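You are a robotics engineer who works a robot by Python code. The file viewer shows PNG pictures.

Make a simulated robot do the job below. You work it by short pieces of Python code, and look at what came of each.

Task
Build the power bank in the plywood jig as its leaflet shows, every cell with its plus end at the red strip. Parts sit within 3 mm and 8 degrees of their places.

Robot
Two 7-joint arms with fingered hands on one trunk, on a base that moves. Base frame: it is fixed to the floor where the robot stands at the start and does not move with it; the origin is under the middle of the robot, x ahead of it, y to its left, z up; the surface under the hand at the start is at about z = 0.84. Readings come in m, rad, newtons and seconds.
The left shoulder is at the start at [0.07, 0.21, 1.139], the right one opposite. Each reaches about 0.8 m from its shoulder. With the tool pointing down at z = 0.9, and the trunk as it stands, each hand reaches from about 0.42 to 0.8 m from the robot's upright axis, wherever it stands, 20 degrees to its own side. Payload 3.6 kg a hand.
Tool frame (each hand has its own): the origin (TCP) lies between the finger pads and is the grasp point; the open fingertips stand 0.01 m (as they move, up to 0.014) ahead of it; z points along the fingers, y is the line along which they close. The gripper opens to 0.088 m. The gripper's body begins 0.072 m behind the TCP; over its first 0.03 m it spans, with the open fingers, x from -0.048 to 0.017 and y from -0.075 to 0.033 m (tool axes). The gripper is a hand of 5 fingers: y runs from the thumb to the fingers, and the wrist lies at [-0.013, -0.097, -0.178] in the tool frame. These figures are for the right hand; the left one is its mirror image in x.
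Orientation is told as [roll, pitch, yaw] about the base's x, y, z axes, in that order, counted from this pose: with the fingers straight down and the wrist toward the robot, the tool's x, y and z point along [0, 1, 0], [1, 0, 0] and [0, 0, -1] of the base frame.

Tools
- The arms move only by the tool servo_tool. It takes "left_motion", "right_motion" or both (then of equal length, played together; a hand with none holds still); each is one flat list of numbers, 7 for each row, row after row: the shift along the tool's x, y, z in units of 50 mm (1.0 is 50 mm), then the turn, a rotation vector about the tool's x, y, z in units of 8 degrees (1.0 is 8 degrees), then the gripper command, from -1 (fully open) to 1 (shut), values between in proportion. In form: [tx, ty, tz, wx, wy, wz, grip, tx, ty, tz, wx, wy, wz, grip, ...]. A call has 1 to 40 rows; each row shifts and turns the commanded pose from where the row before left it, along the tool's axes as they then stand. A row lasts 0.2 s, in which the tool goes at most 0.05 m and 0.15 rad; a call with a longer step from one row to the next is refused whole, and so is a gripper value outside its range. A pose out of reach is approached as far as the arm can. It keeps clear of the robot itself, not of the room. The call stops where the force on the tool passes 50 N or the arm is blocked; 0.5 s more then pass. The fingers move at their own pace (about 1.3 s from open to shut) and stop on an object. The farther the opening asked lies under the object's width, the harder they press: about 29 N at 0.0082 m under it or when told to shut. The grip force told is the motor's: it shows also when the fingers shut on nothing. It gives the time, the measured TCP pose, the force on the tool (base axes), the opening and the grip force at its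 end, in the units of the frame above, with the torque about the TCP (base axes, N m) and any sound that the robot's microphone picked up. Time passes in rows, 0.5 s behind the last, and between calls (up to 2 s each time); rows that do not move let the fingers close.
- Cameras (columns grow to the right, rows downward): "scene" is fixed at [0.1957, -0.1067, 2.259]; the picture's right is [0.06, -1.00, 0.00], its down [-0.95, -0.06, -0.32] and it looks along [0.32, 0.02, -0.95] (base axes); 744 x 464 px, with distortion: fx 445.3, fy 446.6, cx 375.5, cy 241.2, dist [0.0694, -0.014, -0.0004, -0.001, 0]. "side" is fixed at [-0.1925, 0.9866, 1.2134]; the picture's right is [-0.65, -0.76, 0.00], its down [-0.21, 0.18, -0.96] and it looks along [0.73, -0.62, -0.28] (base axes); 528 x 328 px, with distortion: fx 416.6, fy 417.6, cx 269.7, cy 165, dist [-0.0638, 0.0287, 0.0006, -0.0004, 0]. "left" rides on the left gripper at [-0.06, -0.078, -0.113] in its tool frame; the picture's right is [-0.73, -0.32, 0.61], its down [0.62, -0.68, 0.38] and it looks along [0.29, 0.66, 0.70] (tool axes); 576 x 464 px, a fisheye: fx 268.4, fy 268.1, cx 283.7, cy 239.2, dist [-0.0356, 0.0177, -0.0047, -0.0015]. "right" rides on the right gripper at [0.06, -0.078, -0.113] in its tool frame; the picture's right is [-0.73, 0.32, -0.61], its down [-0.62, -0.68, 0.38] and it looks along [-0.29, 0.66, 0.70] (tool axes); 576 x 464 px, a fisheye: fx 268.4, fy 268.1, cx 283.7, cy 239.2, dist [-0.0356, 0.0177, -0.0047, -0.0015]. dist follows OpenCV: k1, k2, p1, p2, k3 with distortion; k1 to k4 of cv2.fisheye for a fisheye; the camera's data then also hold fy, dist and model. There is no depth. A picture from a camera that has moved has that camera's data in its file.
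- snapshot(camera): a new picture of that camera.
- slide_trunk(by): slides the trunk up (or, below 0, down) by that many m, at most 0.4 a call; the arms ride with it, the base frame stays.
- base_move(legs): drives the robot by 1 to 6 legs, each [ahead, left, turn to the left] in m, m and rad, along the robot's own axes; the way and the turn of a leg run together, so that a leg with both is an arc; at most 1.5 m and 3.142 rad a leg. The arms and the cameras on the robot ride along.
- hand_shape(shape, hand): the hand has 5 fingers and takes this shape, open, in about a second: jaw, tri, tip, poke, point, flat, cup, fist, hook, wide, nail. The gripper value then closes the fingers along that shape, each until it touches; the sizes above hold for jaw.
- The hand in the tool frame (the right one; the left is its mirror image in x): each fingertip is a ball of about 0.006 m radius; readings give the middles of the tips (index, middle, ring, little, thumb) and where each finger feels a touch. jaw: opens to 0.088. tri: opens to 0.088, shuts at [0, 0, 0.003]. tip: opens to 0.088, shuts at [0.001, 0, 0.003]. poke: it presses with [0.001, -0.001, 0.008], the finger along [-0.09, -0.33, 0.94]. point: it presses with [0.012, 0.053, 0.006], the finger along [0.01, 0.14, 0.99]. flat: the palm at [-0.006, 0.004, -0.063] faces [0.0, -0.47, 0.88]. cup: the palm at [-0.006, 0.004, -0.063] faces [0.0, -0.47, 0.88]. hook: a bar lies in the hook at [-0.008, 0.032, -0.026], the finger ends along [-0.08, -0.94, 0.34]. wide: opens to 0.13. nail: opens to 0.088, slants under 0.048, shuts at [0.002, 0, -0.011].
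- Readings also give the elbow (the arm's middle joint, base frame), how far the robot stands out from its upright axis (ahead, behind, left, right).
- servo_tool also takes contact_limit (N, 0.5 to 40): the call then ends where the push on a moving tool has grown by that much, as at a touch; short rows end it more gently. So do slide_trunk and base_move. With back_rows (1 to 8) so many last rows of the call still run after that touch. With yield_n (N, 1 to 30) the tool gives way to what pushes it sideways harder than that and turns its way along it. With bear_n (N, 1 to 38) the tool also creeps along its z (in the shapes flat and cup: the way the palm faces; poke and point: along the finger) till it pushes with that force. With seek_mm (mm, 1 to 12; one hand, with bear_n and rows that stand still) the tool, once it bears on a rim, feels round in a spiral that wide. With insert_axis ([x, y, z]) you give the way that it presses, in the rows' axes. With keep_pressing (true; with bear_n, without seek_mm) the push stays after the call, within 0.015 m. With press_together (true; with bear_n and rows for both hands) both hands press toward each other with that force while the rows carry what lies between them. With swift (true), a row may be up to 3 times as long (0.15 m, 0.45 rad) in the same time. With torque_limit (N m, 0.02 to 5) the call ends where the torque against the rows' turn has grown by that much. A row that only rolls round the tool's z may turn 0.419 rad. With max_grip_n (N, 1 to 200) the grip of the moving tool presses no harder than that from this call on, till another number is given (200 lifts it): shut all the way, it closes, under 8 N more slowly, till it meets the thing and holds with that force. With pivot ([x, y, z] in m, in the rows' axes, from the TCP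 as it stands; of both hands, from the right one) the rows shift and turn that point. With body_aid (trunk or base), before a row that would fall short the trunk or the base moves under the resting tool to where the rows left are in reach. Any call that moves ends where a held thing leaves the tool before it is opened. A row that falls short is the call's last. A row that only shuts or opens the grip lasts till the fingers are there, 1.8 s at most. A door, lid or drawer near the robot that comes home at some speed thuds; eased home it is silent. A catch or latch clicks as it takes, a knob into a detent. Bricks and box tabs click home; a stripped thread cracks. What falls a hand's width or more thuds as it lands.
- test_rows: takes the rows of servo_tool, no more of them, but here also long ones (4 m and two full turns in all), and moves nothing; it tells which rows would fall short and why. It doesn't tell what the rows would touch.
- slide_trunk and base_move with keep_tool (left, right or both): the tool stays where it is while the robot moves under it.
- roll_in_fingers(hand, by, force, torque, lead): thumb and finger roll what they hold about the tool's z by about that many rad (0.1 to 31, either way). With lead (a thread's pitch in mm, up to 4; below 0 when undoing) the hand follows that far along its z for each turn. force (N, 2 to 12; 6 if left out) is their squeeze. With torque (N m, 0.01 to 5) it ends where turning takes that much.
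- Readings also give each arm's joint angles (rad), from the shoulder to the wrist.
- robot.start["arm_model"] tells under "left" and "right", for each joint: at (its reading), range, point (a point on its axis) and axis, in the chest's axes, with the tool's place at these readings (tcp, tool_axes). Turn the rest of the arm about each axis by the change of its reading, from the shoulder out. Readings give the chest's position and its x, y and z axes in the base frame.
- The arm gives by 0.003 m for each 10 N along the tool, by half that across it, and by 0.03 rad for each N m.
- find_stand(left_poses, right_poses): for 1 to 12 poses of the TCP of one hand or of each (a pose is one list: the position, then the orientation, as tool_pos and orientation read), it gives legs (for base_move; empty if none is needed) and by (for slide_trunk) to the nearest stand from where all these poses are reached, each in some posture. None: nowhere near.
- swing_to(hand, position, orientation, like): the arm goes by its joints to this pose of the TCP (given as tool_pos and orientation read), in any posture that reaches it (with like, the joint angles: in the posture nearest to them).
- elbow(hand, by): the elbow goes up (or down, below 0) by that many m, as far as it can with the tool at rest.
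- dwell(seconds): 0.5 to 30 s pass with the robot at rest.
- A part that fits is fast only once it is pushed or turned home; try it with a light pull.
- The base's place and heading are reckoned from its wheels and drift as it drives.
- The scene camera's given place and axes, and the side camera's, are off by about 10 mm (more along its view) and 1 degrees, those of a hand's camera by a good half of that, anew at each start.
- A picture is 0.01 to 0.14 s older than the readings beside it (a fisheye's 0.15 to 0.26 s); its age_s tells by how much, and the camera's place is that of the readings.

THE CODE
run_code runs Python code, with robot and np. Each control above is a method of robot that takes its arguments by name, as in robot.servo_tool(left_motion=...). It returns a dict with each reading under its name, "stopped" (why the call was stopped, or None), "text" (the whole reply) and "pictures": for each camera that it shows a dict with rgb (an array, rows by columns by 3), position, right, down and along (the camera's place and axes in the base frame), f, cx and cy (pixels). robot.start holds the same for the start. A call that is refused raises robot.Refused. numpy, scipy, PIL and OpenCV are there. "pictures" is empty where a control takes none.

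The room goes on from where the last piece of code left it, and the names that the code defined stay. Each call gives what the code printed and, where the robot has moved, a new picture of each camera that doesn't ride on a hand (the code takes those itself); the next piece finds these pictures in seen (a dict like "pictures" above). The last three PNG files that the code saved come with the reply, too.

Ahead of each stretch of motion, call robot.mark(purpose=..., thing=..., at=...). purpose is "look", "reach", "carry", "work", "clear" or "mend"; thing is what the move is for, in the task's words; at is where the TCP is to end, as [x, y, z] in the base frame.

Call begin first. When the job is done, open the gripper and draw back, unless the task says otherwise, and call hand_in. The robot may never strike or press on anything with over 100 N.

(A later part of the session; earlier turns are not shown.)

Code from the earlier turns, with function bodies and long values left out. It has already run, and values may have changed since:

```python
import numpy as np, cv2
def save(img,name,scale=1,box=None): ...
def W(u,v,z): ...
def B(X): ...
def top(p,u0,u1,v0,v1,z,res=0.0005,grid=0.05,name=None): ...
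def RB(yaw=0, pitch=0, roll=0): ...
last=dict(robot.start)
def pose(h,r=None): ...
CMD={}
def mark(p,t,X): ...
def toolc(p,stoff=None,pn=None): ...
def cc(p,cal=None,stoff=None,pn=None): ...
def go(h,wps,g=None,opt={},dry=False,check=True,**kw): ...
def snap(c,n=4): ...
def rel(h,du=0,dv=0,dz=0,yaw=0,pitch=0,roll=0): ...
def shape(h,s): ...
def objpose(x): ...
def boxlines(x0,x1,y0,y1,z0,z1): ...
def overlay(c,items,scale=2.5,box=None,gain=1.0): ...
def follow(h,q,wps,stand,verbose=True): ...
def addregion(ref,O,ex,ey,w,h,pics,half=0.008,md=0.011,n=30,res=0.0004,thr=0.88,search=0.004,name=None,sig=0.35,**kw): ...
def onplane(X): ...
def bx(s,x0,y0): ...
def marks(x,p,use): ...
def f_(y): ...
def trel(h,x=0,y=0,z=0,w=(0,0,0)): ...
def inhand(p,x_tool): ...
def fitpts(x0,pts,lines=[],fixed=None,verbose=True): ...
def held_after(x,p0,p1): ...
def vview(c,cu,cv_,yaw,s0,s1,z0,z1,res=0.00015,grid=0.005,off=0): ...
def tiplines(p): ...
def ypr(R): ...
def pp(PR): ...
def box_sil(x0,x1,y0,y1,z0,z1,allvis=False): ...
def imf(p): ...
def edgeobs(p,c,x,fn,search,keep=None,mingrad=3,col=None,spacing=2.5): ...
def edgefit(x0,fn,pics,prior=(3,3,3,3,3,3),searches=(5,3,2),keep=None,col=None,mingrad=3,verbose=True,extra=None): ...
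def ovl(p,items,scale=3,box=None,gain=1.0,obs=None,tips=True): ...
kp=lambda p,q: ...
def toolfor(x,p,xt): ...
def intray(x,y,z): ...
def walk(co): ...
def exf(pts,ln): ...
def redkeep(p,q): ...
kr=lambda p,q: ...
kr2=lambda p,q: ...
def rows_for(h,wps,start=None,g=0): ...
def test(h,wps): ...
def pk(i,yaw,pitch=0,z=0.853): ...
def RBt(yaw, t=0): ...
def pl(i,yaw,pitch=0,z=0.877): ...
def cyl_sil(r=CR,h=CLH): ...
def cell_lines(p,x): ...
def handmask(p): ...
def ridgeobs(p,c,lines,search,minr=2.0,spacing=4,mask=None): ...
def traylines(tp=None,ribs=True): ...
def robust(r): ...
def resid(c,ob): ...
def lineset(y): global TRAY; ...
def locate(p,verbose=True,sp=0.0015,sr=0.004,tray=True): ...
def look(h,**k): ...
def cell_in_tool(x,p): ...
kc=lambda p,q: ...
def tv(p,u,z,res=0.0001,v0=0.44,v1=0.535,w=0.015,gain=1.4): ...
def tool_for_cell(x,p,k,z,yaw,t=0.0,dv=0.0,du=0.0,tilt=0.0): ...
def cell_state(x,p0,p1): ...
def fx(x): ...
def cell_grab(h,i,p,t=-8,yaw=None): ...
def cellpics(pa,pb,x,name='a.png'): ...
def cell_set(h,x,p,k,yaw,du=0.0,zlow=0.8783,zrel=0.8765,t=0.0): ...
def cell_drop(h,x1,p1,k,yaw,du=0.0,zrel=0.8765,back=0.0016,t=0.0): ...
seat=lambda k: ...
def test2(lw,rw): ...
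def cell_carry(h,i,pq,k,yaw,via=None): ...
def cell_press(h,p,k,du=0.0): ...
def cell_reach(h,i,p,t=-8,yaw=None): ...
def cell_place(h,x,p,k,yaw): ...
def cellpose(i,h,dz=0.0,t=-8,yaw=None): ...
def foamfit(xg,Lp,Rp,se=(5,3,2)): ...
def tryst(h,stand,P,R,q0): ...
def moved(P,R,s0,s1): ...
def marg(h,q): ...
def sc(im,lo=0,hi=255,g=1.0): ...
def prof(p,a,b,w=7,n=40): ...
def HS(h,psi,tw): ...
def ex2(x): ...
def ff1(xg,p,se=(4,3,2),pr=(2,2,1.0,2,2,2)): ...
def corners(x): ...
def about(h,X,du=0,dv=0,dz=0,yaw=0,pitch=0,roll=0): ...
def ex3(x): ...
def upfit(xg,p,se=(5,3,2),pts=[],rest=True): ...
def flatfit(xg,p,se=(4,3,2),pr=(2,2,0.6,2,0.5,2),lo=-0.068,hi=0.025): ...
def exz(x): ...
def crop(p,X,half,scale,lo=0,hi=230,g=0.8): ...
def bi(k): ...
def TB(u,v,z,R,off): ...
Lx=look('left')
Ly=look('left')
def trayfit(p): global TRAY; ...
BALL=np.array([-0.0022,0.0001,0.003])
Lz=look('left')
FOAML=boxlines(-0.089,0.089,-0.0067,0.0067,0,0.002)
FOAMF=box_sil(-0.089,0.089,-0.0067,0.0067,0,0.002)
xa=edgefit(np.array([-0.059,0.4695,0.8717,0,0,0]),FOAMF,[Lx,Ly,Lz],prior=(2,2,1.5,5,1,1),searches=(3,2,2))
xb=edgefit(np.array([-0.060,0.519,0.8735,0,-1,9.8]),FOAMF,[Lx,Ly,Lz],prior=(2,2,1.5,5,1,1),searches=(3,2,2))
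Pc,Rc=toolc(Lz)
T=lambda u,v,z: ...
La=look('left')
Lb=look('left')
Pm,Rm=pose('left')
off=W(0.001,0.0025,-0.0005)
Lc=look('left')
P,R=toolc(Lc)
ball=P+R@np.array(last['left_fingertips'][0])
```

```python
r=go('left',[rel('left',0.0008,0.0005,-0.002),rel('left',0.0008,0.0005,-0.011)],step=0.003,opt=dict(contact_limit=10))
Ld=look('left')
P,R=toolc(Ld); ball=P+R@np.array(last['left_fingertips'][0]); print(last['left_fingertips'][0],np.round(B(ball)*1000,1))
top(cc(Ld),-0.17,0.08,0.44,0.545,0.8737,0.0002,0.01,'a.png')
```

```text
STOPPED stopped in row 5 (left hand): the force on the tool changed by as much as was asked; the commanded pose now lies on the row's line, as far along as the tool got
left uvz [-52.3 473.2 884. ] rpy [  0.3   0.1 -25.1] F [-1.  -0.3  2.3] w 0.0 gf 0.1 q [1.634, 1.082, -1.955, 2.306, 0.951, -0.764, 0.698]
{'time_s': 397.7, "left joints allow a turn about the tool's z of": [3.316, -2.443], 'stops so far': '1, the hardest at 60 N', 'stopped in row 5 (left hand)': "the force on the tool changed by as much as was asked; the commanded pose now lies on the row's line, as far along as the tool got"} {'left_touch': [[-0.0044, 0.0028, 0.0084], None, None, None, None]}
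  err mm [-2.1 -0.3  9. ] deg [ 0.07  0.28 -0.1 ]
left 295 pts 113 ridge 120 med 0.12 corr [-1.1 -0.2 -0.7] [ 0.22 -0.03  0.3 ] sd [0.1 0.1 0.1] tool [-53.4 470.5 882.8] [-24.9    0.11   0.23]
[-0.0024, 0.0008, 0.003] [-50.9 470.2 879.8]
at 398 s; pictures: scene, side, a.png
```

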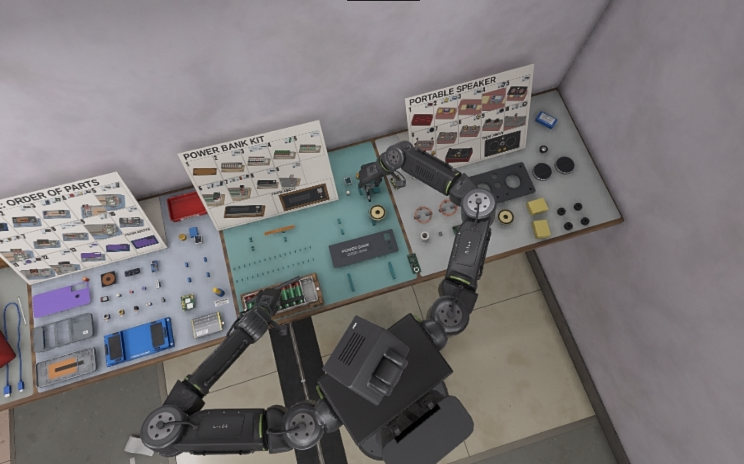

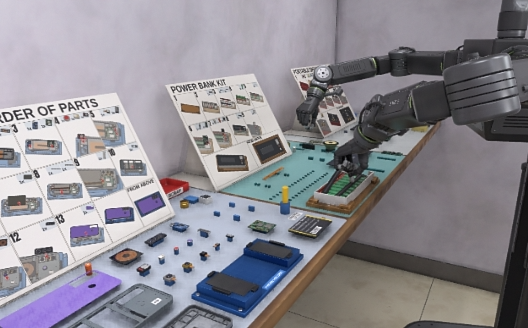

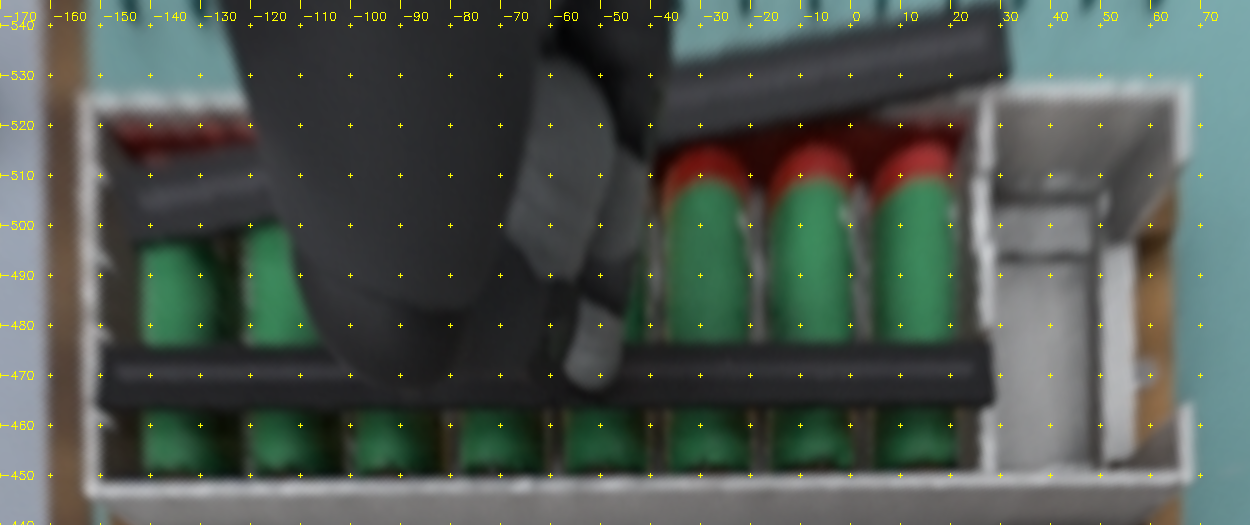

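```python
Pm,Rm=pose('left'); CMD['left']=(Pm,Rm)
mark('mend','second foam strip',W(-0.129,0.522,0.886))
r=go('left',[rel('left',0,0,0.004),rel('left',0,0,0.012)],step=0.004,blend=0.001)
BALL=np.array([-0.002,-0.001,0.002]); off=W(0.0005,0.002,0)
r=go('left',[TB(-0.130,0.519,0.893,RB(-86),off),TB(-0.130,0.519,0.884,RB(-88),off)],step=0.02,blend=0.004,hold=1)
Le=look('left')
P,R=toolc(Le); ball=P+R@np.array(last['left_fingertips'][0]); print(last['left_fingertips'][0],np.round(B(ball)*1000,1))
top(cc(Le),-0.17,0.08,0.44,0.545,0.8737,0.0002,0.01,'a.png')
save(ovl(Le,[(objpose(xb),FOAML,(0,255,0))],4,(180,130,460,380),1.3),'b.png')
```

```text
left uvz [-52.4 470.6 894.2] rpy [  0.3   0.2 -25.1] F [ 0.2 -0.8  0.4] w 0.0 gf 0.1 q [1.662, 1.093, -1.943, 2.323, 0.995, -0.785, 0.682]
{'time_s': 399.1, "left joints allow a turn about the tool's z of": [3.316, -2.443], 'stops so far': '1, the hardest at 60 N'} {}
  err mm [-0.1 -2.6 -1.8] deg [-0.1   0.05  0.  ]
left uvz [-129.   521.8  885.1] rpy [ -0.2  -0.4 -87.8] F [-0.6  0.1 -1.2] w 0.0 gf 0.1 q [1.559, 0.89, -1.805, 1.538, 2.239, -1.164, -1.436]
{'time_s': 401.9, "left joints allow a turn about the tool's z of": [0.698, -3.84], 'stops so far': '1, the hardest at 60 N'} {}
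  err mm [-0.4 -1.2 -0.9] deg [-0.16 -0.41  0.22]
left 296 pts 4 ridge 92 med 0.09 corr [ 0.4 -2.   0.1] [ 0.1  -0.08  0.22] sd [0.1 0.1 0.3] tool [-129.3  520.1  885.6] [-87.76  -0.22  -0.16]
[-0.0022, 0.0006, 0.0032] [-128.6  517.9  882.4]
at 402 s; pictures: scene, side, a.png, b.png
```

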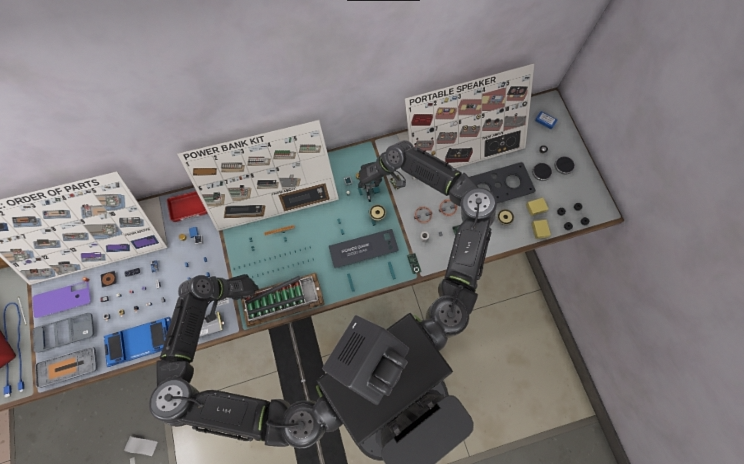

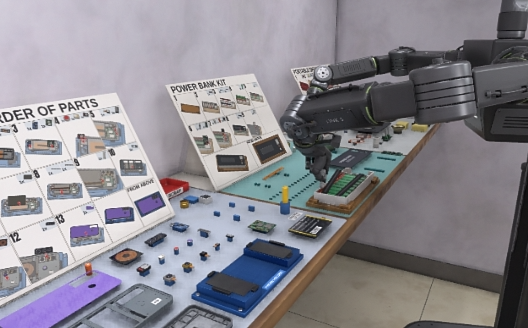

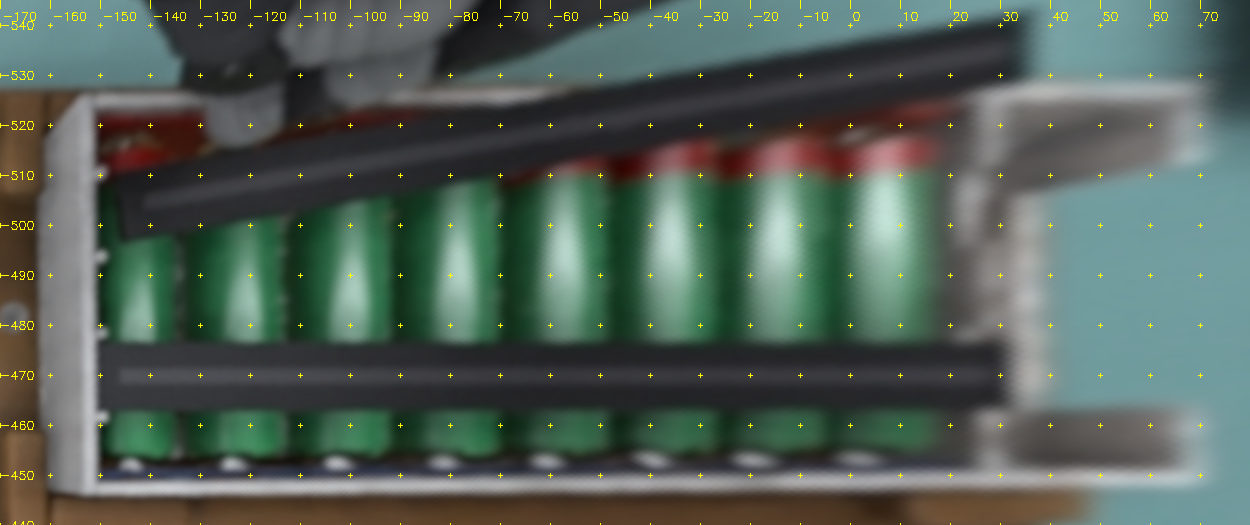

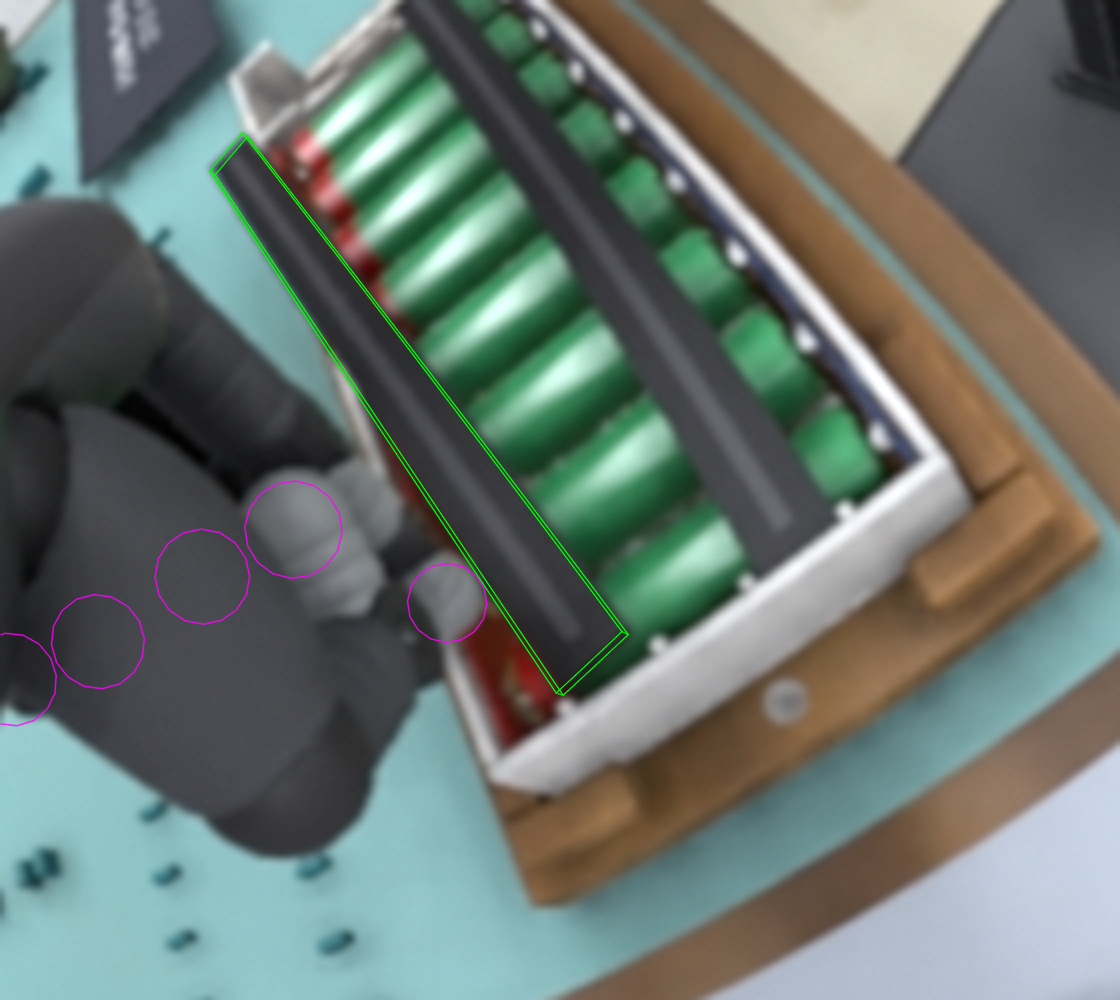

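```python
Pm,Rm=pose('left'); CMD['left']=(Pm,Rm)
r=go('left',[T(-0.130,0.5196,0.8815),T(-0.130,0.5196,0.877),T(-0.130,0.5165,0.8763)],step=0.002,blend=0.0005,opt=dict(contact_limit=3),hold=1)
Lf=look('left')
P,R=toolc(Lf); ball=P+R@np.array(last['left_fingertips'][0]); print(last['left_fingertips'][0],np.round(B(ball)*1000,1))
top(cc(Lf),-0.17,0.08,0.44,0.545,0.8737,0.0002,0.01,'a.png')
xb2=edgefit(xb,FOAMF,[Lf],prior=(2,3,0.3,2,0.3,2),searches=(5,3,2)); corners(xb2)
```

```text
left uvz [-130.3  520.1  878.3] rpy [ -0.1  -0.3 -87.8] F [0.3 0.3 1.8] w 0.0 gf 0.1 q [1.546, 0.892, -1.805, 1.536, 2.234, -1.157, -1.445]
{'time_s': 403.7, "left joints allow a turn about the tool's z of": [0.873, -0.873], 'stops so far': '1, the hardest at 60 N'} {'left_touch': [[0.0007, 0.0023, 0.008], None, None, None, None]}
  err mm [ 0.1 -0.3 -0.7] deg [ 0.05  0.12 -0.06]
left 297 pts 3 ridge 91 med 0.09 corr [-0.2 -0.8  0.1] [ 0.13 -0.06  0.16] sd [0.1 0.1 0.2] tool [-130.8  519.7  879.1] [-87.83  -0.15  -0.05]
[-0.0022, 0.0006, 0.0032] [-130.1  517.5  875.9]
fit [-58.4  517.99 873.92   0.29  -1.    10.83] sd [0.32 0.15 0.28 1.77 0.21 0.1 ] n [126] med 0.2
  end -1 [array([-144.1,  495.2,  873.3]), array([-146.5,  507.5,  873.4])]
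  end 1 [array([ 29.7, 528.4, 876.4]), array([ 27.3, 540.8, 876.5])]
at 404 s; pictures: scene, side, a.png
```

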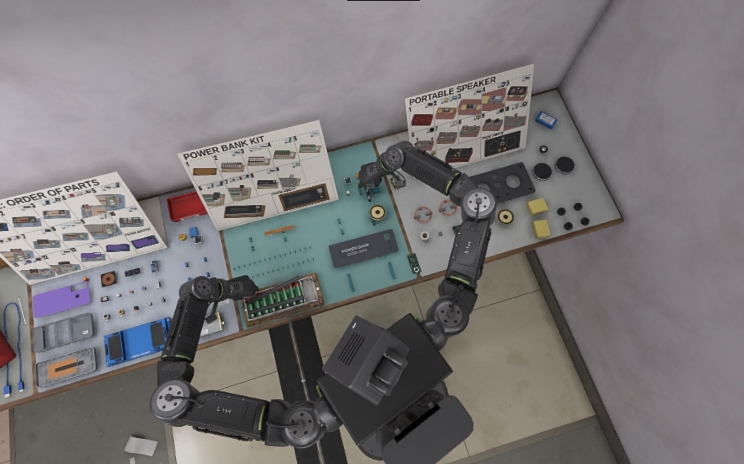

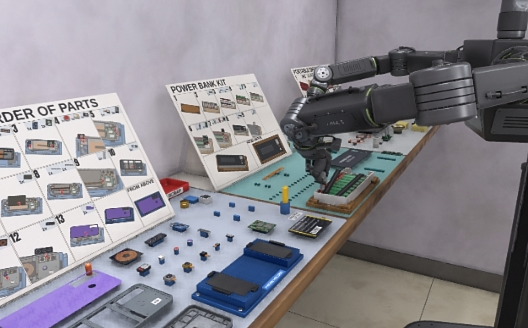

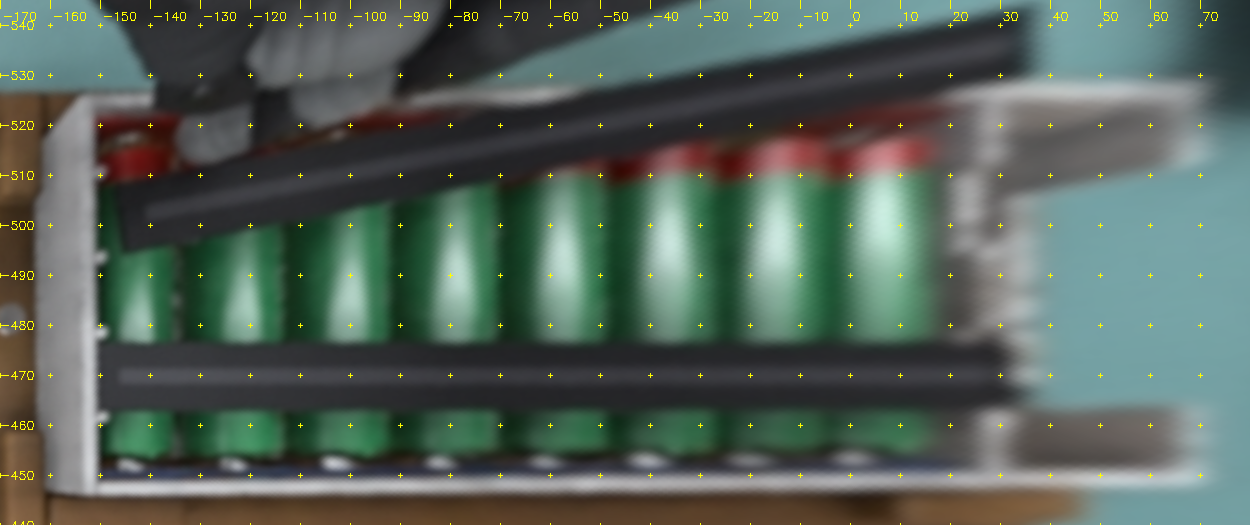

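```python
Pm,Rm=pose('left'); CMD['left']=(Pm,Rm)
r=go('left',[rel('left',0,0.0008,0.004),rel('left',0,0.0008,0.015)],step=0.005,blend=0.001)
BALL=np.array([-0.0022,0.0005,0.003]); off=W(0.0005,0.002,0)
r=go('left',[TB(0.0385,0.5365,0.895,RB(-85),off),TB(0.0395,0.537,0.8785,RB(-85),off)],step=0.022,blend=0.005,hold=1)
Lg=look('left')
P,R=toolc(Lg); ball=P+R@np.array(last['left_fingertips'][0]); print(last['left_fingertips'][0],np.round(B(ball)*1000,1))
xb3=edgefit(xb2,FOAMF,[Lf,Lg],prior=(2,2,0.5,2,0.3,1),searches=(3,2)); corners(xb3)
save(ovl(Lg,[(objpose(xb3),FOAML,(0,255,0))],3,(180,130,560,464),1.3),'b.png')
```

```text
left uvz [-129.4  521.4  893.6] rpy [ -0.1  -0.3 -87.8] F [-0.  -0.4  0.1] w 0.0 gf 0.2 q [1.569, 0.897, -1.789, 1.546, 2.236, -1.182, -1.419]
{'time_s': 405.1, "left joints allow a turn about the tool's z of": [0.698, -3.665], 'stops so far': '1, the hardest at 60 N'} {}
  err mm [0.9 0.5 0.3] deg [0. 0. 0.]
left uvz [ 38.  541.5 881.8] rpy [ -0.2   0.2 -84.7] F [ 0.2  0.7 -0.4] w 0.0 gf 0.0 q [1.559, 0.599, -1.831, 1.716, 2.051, -0.857, -0.948]
{'time_s': 407.6, "left joints allow a turn about the tool's z of": [1.222, -0.524], 'stops so far': '1, the hardest at 60 N'} {}
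  err mm [-1.3  0.3  0.3] deg [-0.24  0.15  0.26]
left 298 pts 4 ridge 88 med 0.09 corr [0.7 0.2 3.6] [-0.03 -0.03  0.29] sd [0.1 0.2 0.3] tool [ 37.2 539.4 883.9] [-84.83   0.25  -0.3 ]
[-0.0022, 0.0006, 0.0032] [ 38.  537.2 880.7]
fit [-58.23 518.06 873.91   1.99  -1.17  10.95] sd [0.25 0.17 0.35 1.34 0.14 0.07] n [126, 152] med 0.23
  end -1 [array([-143.9,  495. ,  872.9]), array([-146.3,  507.4,  873.3])]
  end 1 [array([ 29.8, 528.7, 876.5]), array([ 27.4, 541. , 876.9])]
at 408 s; pictures: scene, side, b.png
```

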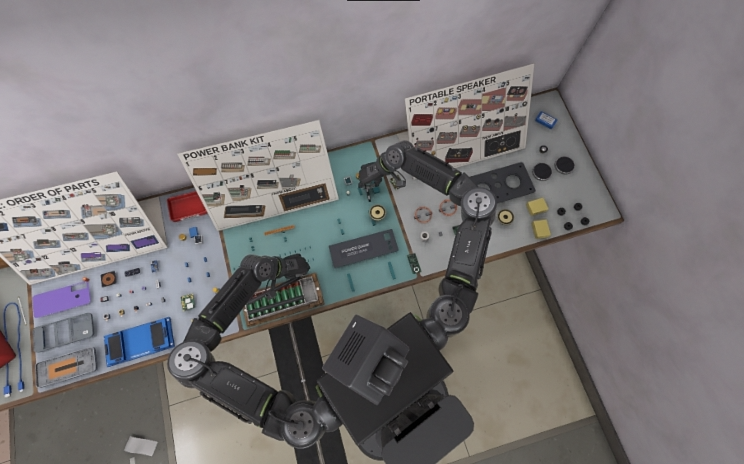

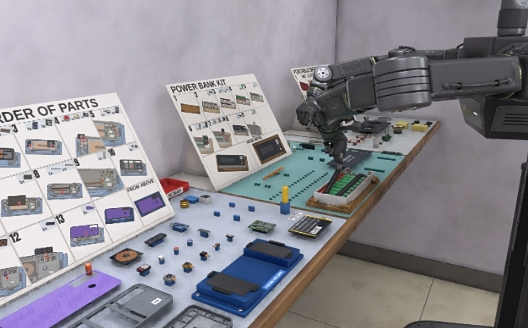

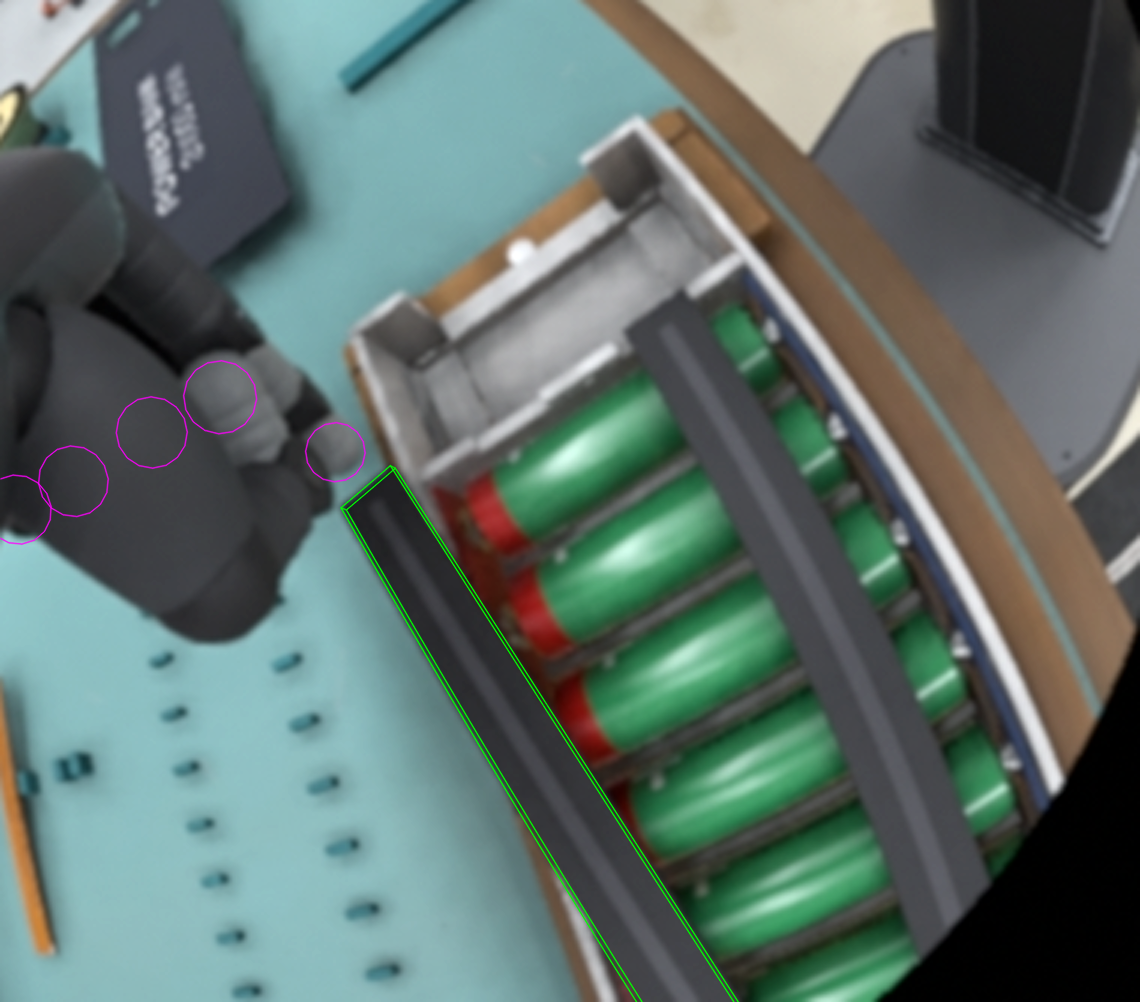

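```python
Pm,Rm=pose('left'); CMD['left']=(Pm,Rm)
r=go('left',[T(0.0372,0.5363,0.878),T(0.0304,0.5351,0.8778)],step=0.002,blend=0.0005,opt=dict(contact_limit=2),hold=1)
Lh2=look('left')
P,R=toolc(Lh2); ball=P+R@np.array(last['left_fingertips'][0]); print(last['left_fingertips'][0],np.round(B(ball)*1000,1))
xg=xb3.copy(); xg[0]-=0.003; xg[1]-=0.0006
xb4=edgefit(xg,FOAMF,[Lh2],prior=(3,2,0.3,2,0.3,1),searches=(5,3,2)); corners(xb4)
save(ovl(Lh2,[(objpose(xb4),FOAML,(0,255,0))],6,(250,230,400,400),1.3),'b.png')
Sd6=snap('side',n=8); save(sc(Sd6['rgb'],0,230,0.8),'c.png',14,(305,160,385,210))
```

```text
left uvz [ 32.6 537.9 878.2] rpy [ -0.2   0.1 -84.7] F [0.8 0.8 0.8] w 0.0 gf 0.1 q [1.55, 0.618, -1.829, 1.719, 2.047, -0.86, -0.962]
{'time_s': 409.2, "left joints allow a turn about the tool's z of": [1.396, -0.524], 'stops so far': '1, the hardest at 60 N'} {}
  err mm [ 2.2 -1.5 -0.7] deg [ 0.01 -0.11  0.  ]
left 299 pts 2 ridge 91 med 0.08 corr [ 0.1 -0.4  0.1] [ 0.18 -0.09  0.22] sd [0.1 0.2 0.2] tool [ 31.5 537.4 879. ] [-84.86   0.16  -0.04]
[-0.0022, 0.0006, 0.0032] [ 32.3 535.3 875.8]
fit [-60.9  517.05 873.88   1.57  -1.23  10.88] sd [0.41 0.19 0.29 1.31 0.29 0.13] n [152] med 0.18
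  end -1 [array([-146.6,  494.1,  872.8]), array([-149. ,  506.5,  873.2])]
  end 1 [array([ 27.2, 527.5, 876.6]), array([ 24.8, 539.9, 876.9])]
at 409 s; pictures: scene, side, b.png, c.png
```

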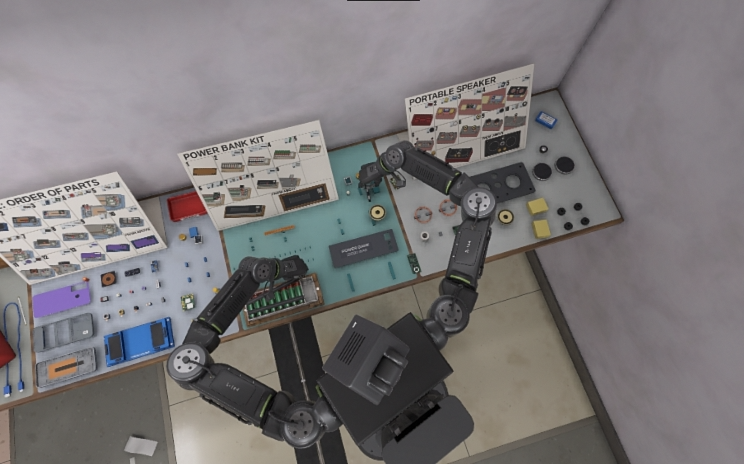

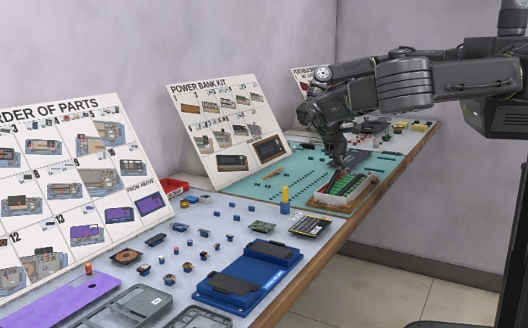

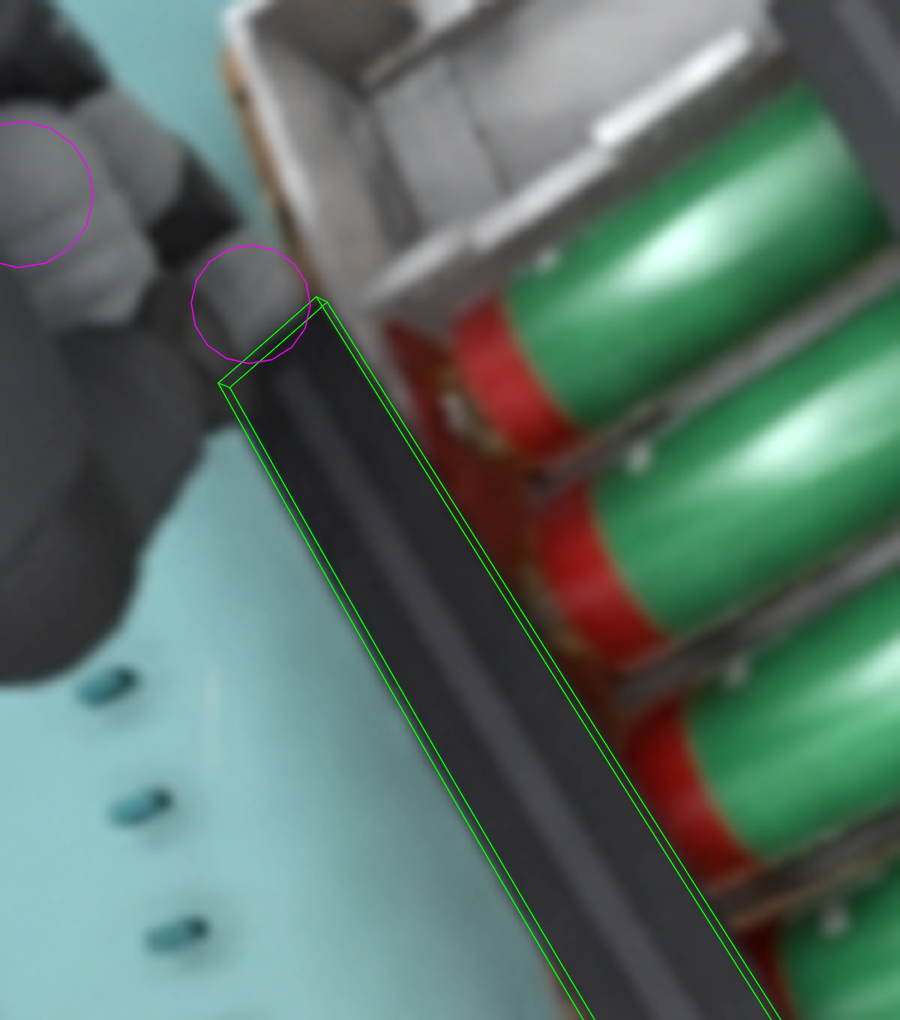

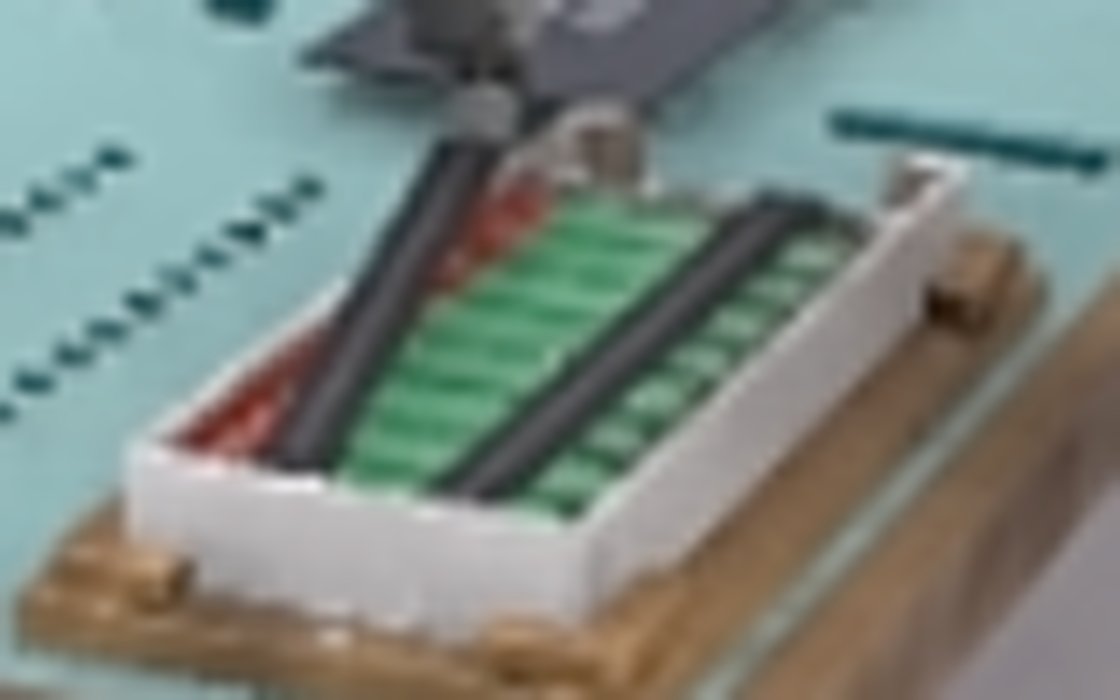

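```python
r=go('left',[rel('left',-0.0014,0.0002,0.0003)],step=0.002,opt=dict(contact_limit=2),hold=1)
Li2=look('left')
P,R=toolc(Li2); ball=P+R@np.array(last['left_fingertips'][0]); print(last['left_fingertips'][0],np.round(B(ball)*1000,1))
xg=xb4.copy(); xg[0]-=0.001
xb5=edgefit(xg,FOAMF,[Li2],prior=(3,2,0.3,2,0.3,1),searches=(5,3,2)); corners(xb5)
Pm,Rm=pose('left'); CMD['left']=(Pm,Rm)
r=go('left',[T(0.035,0.537,0.877),T(0.033,0.549,0.879),T(0.004,0.548,0.8803),T(0.002,0.5435,0.8803)],step=0.009,blend=0.003,hold=1)
Lj2=look('left')
P,R=toolc(Lj2); ball=P+R@np.array(last['left_fingertips'][0]); print(last['left_fingertips'][0],np.round(B(ball)*1000,1))
xb6=edgefit(xb5,FOAMF,[Lj2],prior=(3,2,0.3,2,0.3,1),searches=(5,3,2)); corners(xb6)
save(ovl(Lj2,[(objpose(xb6),FOAML,(0,255,0))],3,(180,130,560,464),1.3),'b.png')
```

```text
left uvz [ 30.2 538.5 878.1] rpy [ -0.2   0.1 -84.7] F [-0.3 -0.2 -0.2] w 0.0 gf 0.0 q [1.548, 0.618, -1.827, 1.716, 2.049, -0.862, -0.967]
{'time_s': 409.8, "left joints allow a turn about the tool's z of": [1.396, -0.524], 'stops so far': '1, the hardest at 60 N'} {}
  err mm [ 1.2 -1.  -1.1] deg [ 0.01 -0.11  0.  ]
left 301 pts 7 ridge 94 med 0.09 corr [-0.2 -0.7  0.8] [ 0.1  -0.03  0.25] sd [0.1 0.2 0.2] tool [ 30.4 537.6 879.1] [-84.79   0.22  -0.08]
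[-0.0022, 0.0006, 0.0032] [ 31.2 535.4 875.9]
fit [-62.   516.78 873.88   1.54  -1.32  11.03] sd [0.42 0.19 0.29 1.34 0.29 0.13] n [151] med 0.21
  end -1 [array([-147.7,  493.6,  872.7]), array([-150.1,  506. ,  873. ])]
  end 1 [array([ 26. , 527.5, 876.7]), array([ 23.6, 539.9, 877.1])]
left uvz [  1.7 547.3 883.4] rpy [ -0.1   0.1 -84.7] F [-0.1 -0.1  0.5] w 0.0 gf 0.0 q [1.529, 0.66, -1.784, 1.656, 2.082, -0.939, -1.052]
{'time_s': 411.6, "left joints allow a turn about the tool's z of": [1.222, -0.524], 'stops so far': '1, the hardest at 60 N'} {}
  err mm [0.7 0.7 0.9] deg [ 0.11  0.01 -0.  ]
left 302 pts 7 ridge 130 med 0.07 corr [0.3 0.4 1. ] [0.14 0.04 0.16] sd [0.1 0.2 0.1] tool [  1.  547.6 884. ] [-84.83   0.28  -0.14]
[-0.0022, 0.0006, 0.0032] [  1.8 545.4 880.8]
fit [-62.82 516.58 874.13   3.19  -1.23  11.27] sd [0.49 0.16 0.28 1.78 0.28 0.09] n [206] med 0.27
  end -1 [array([-148.4,  493.1,  872.9]), array([-150.8,  505.4,  873.6])]
  end 1 [array([ 25.2, 527.6, 876.7]), array([ 22.7, 540. , 877.4])]
at 412 s; pictures: scene, side, b.png
```

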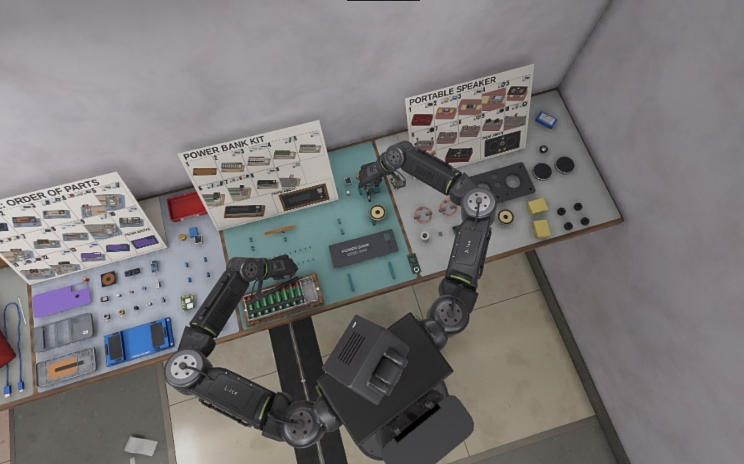

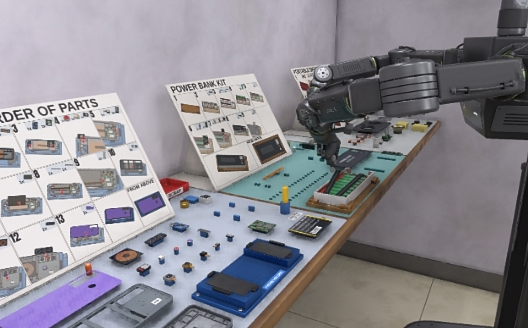

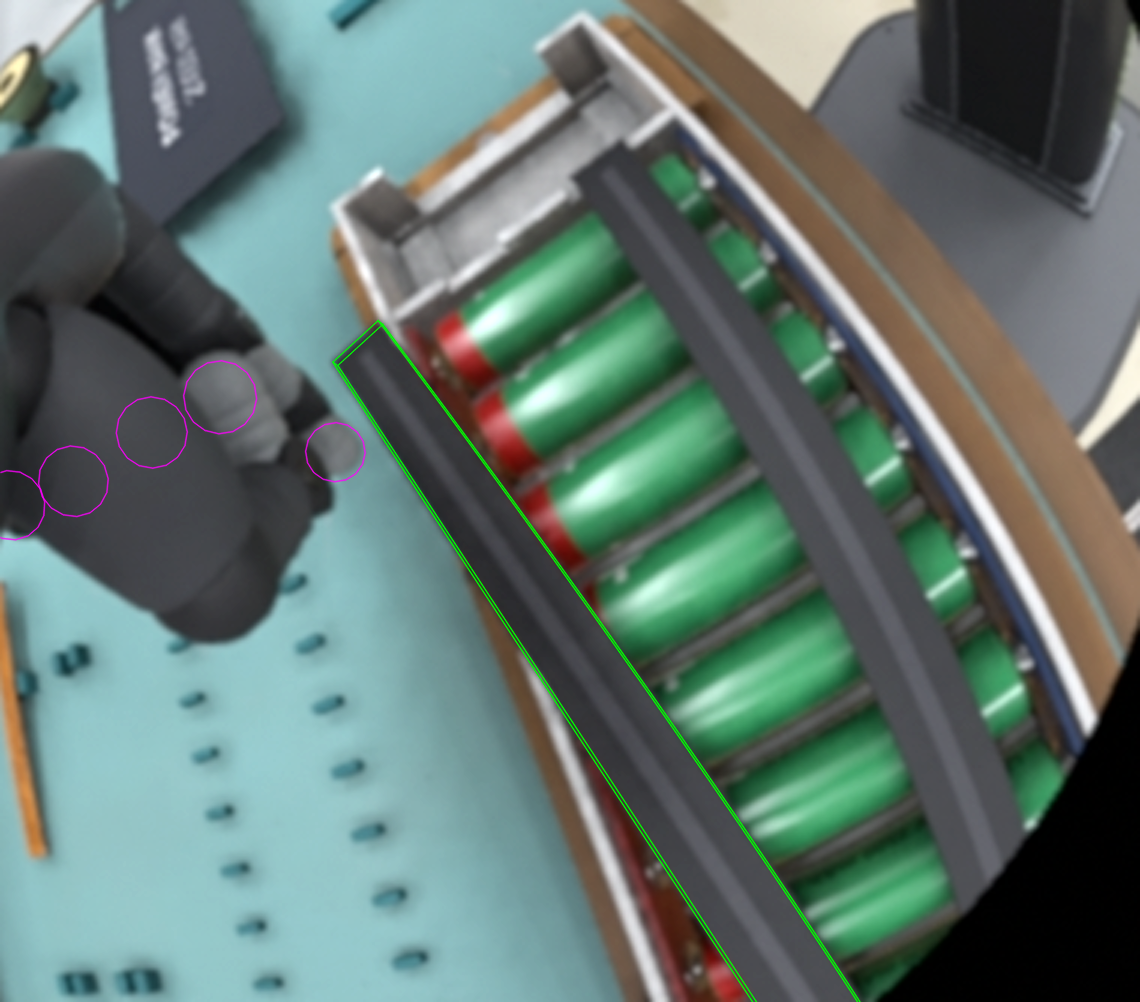

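```python
r=go('left',[rel('left',0,-0.006,-0.0004),rel('left',0.0005,-0.0275,-0.0004)],step=0.004,opt=dict(contact_limit=4),hold=1)
Lk2=look('left')
P,R=toolc(Lk2); ball=P+R@np.array(last['left_fingertips'][0]); print(last['left_fingertips'][0],np.round(B(ball)*1000,1))
top(cc(Lk2),-0.17,0.08,0.44,0.545,0.8737,0.0002,0.01,'a.png')
Sd6=snap('side',n=8); save(sc(Sd6['rgb'],0,230,0.8),'c.png',14,(305,160,385,210))
```

```text
left uvz [  2.  520.2 882.9] rpy [ -0.1   0.1 -84.7] F [ 0.3 -0.3 -0.3] w 0.0 gf 0.0 q [1.559, 0.726, -1.824, 1.785, 2.054, -0.892, -1.002]
{'time_s': 413.6, "left joints allow a turn about the tool's z of": [1.571, -0.524], 'stops so far': '1, the hardest at 60 N'} {}
  err mm [0.5 1.1 0.8] deg [ 0.11  0.01 -0.  ]
no matches
left 303 pts 0 ridge 120 med 0.07 corr [ 0.1  1.5 -0.6] [ 0.14 -0.    0.17] sd [0.2 0.4 0.3] tool [  0.6 519.8 884.5] [-84.86   0.27  -0.14]
[-0.0022, 0.0006, 0.0032] [  1.4 517.7 881.3]
at 414 s; pictures: scene, side, a.png, c.png
```

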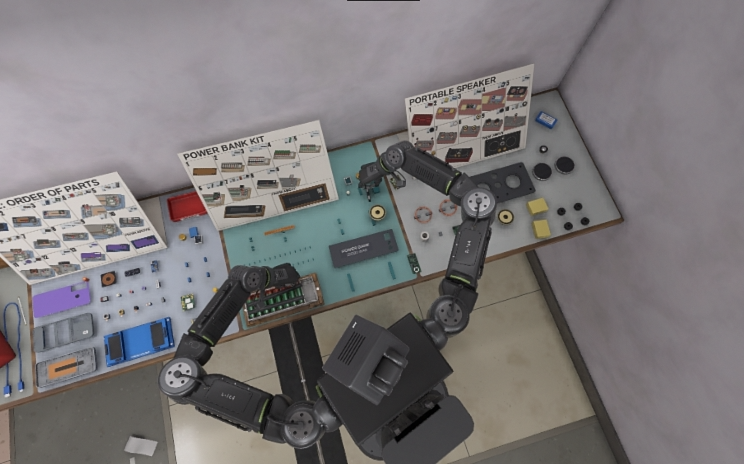

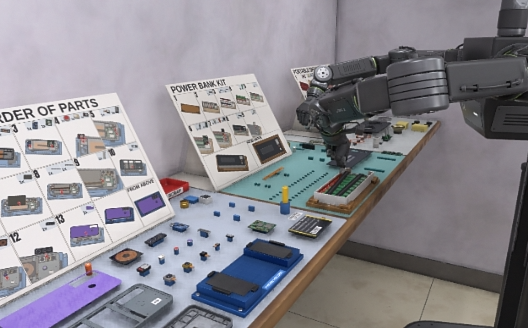

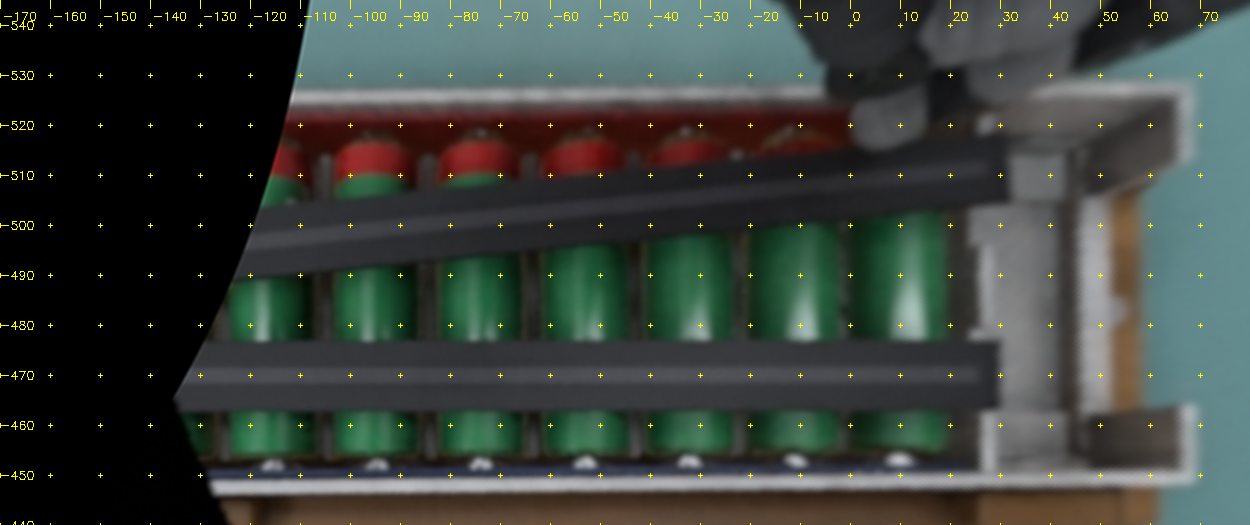

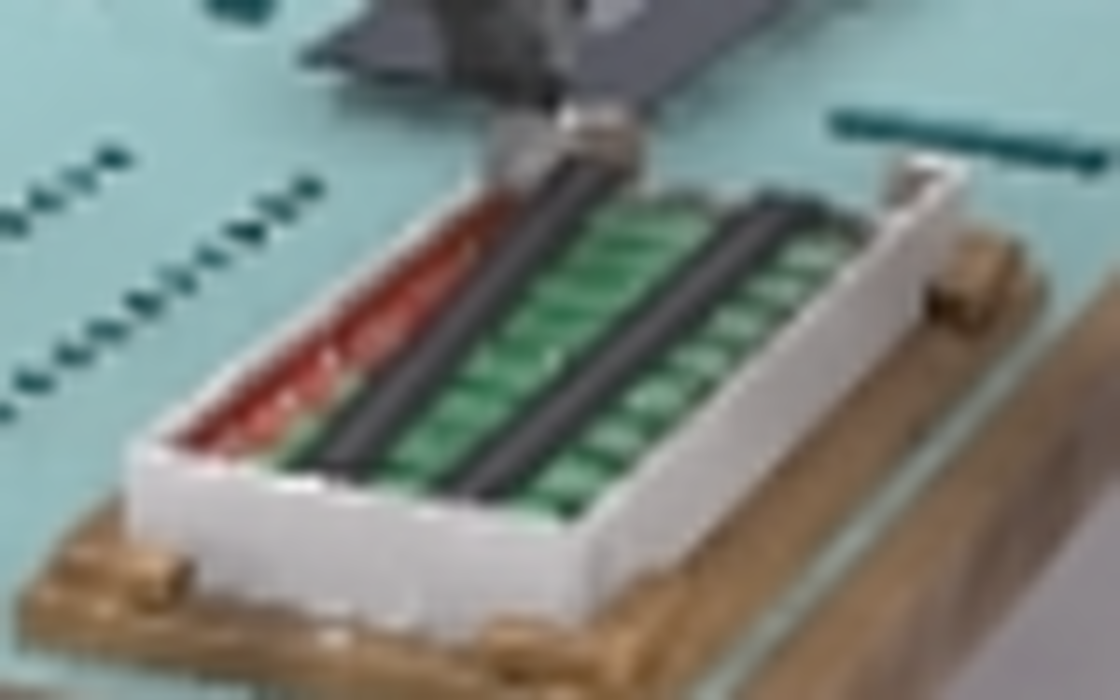

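```python
r=go('left',[rel('left',0.001,0.0008,-0.0035),rel('left',0.001,-0.0038,-0.0042)],step=0.002,blend=0.0005,opt=dict(contact_limit=3),hold=1)
Ll2=look('left')
P,R=toolc(Ll2); ball=P+R@np.array(last['left_fingertips'][0]); print(last['left_fingertips'][0],np.round(B(ball)*1000,1))
top(cc(Ll2),-0.17,0.08,0.44,0.545,0.8737,0.0002,0.01,'a.png')
save(ovl(Ll2,[],6,(250,190,420,340),1.3),'b.png')
Sd6=snap('side',n=8); save(sc(Sd6['rgb'],0,230,0.8),'c.png',14,(305,160,385,210))
```

```text
STOPPED stopped in row 5 (left hand): the force on the tool changed by as much as was asked; the commanded pose now lies on the row's line, as far along as the tool got
left uvz [  3.5 519.3 879.5] rpy [ -0.2   0.1 -84.7] F [-0.2 -0.5 -0.3] w 0.0 gf 0.0 q [1.548, 0.723, -1.824, 1.782, 2.046, -0.887, -1.002]
{'time_s': 415.2, "left joints allow a turn about the tool's z of": [1.571, -0.524], 'stops so far': '1, the hardest at 60 N', 'stopped in row 5 (left hand)': "the force on the tool changed by as much as was asked; the commanded pose now lies on the row's line, as far along as the tool got"} {}
  err mm [1.  4.  1.6] deg [0. 0. 0.]
left 305 pts 5 ridge 119 med 0.06 corr [0.2 0.1 0.5] [ 0.01 -0.    0.16] sd [0.1 0.3 0.2] tool [  1.3 517.9 880. ] [-84.83   0.17  -0.28]
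[-0.0022, 0.0002, 0.0024] [  1.7 515.8 877.7]
at 415 s; pictures: scene, side, a.png, b.png, c.png
```

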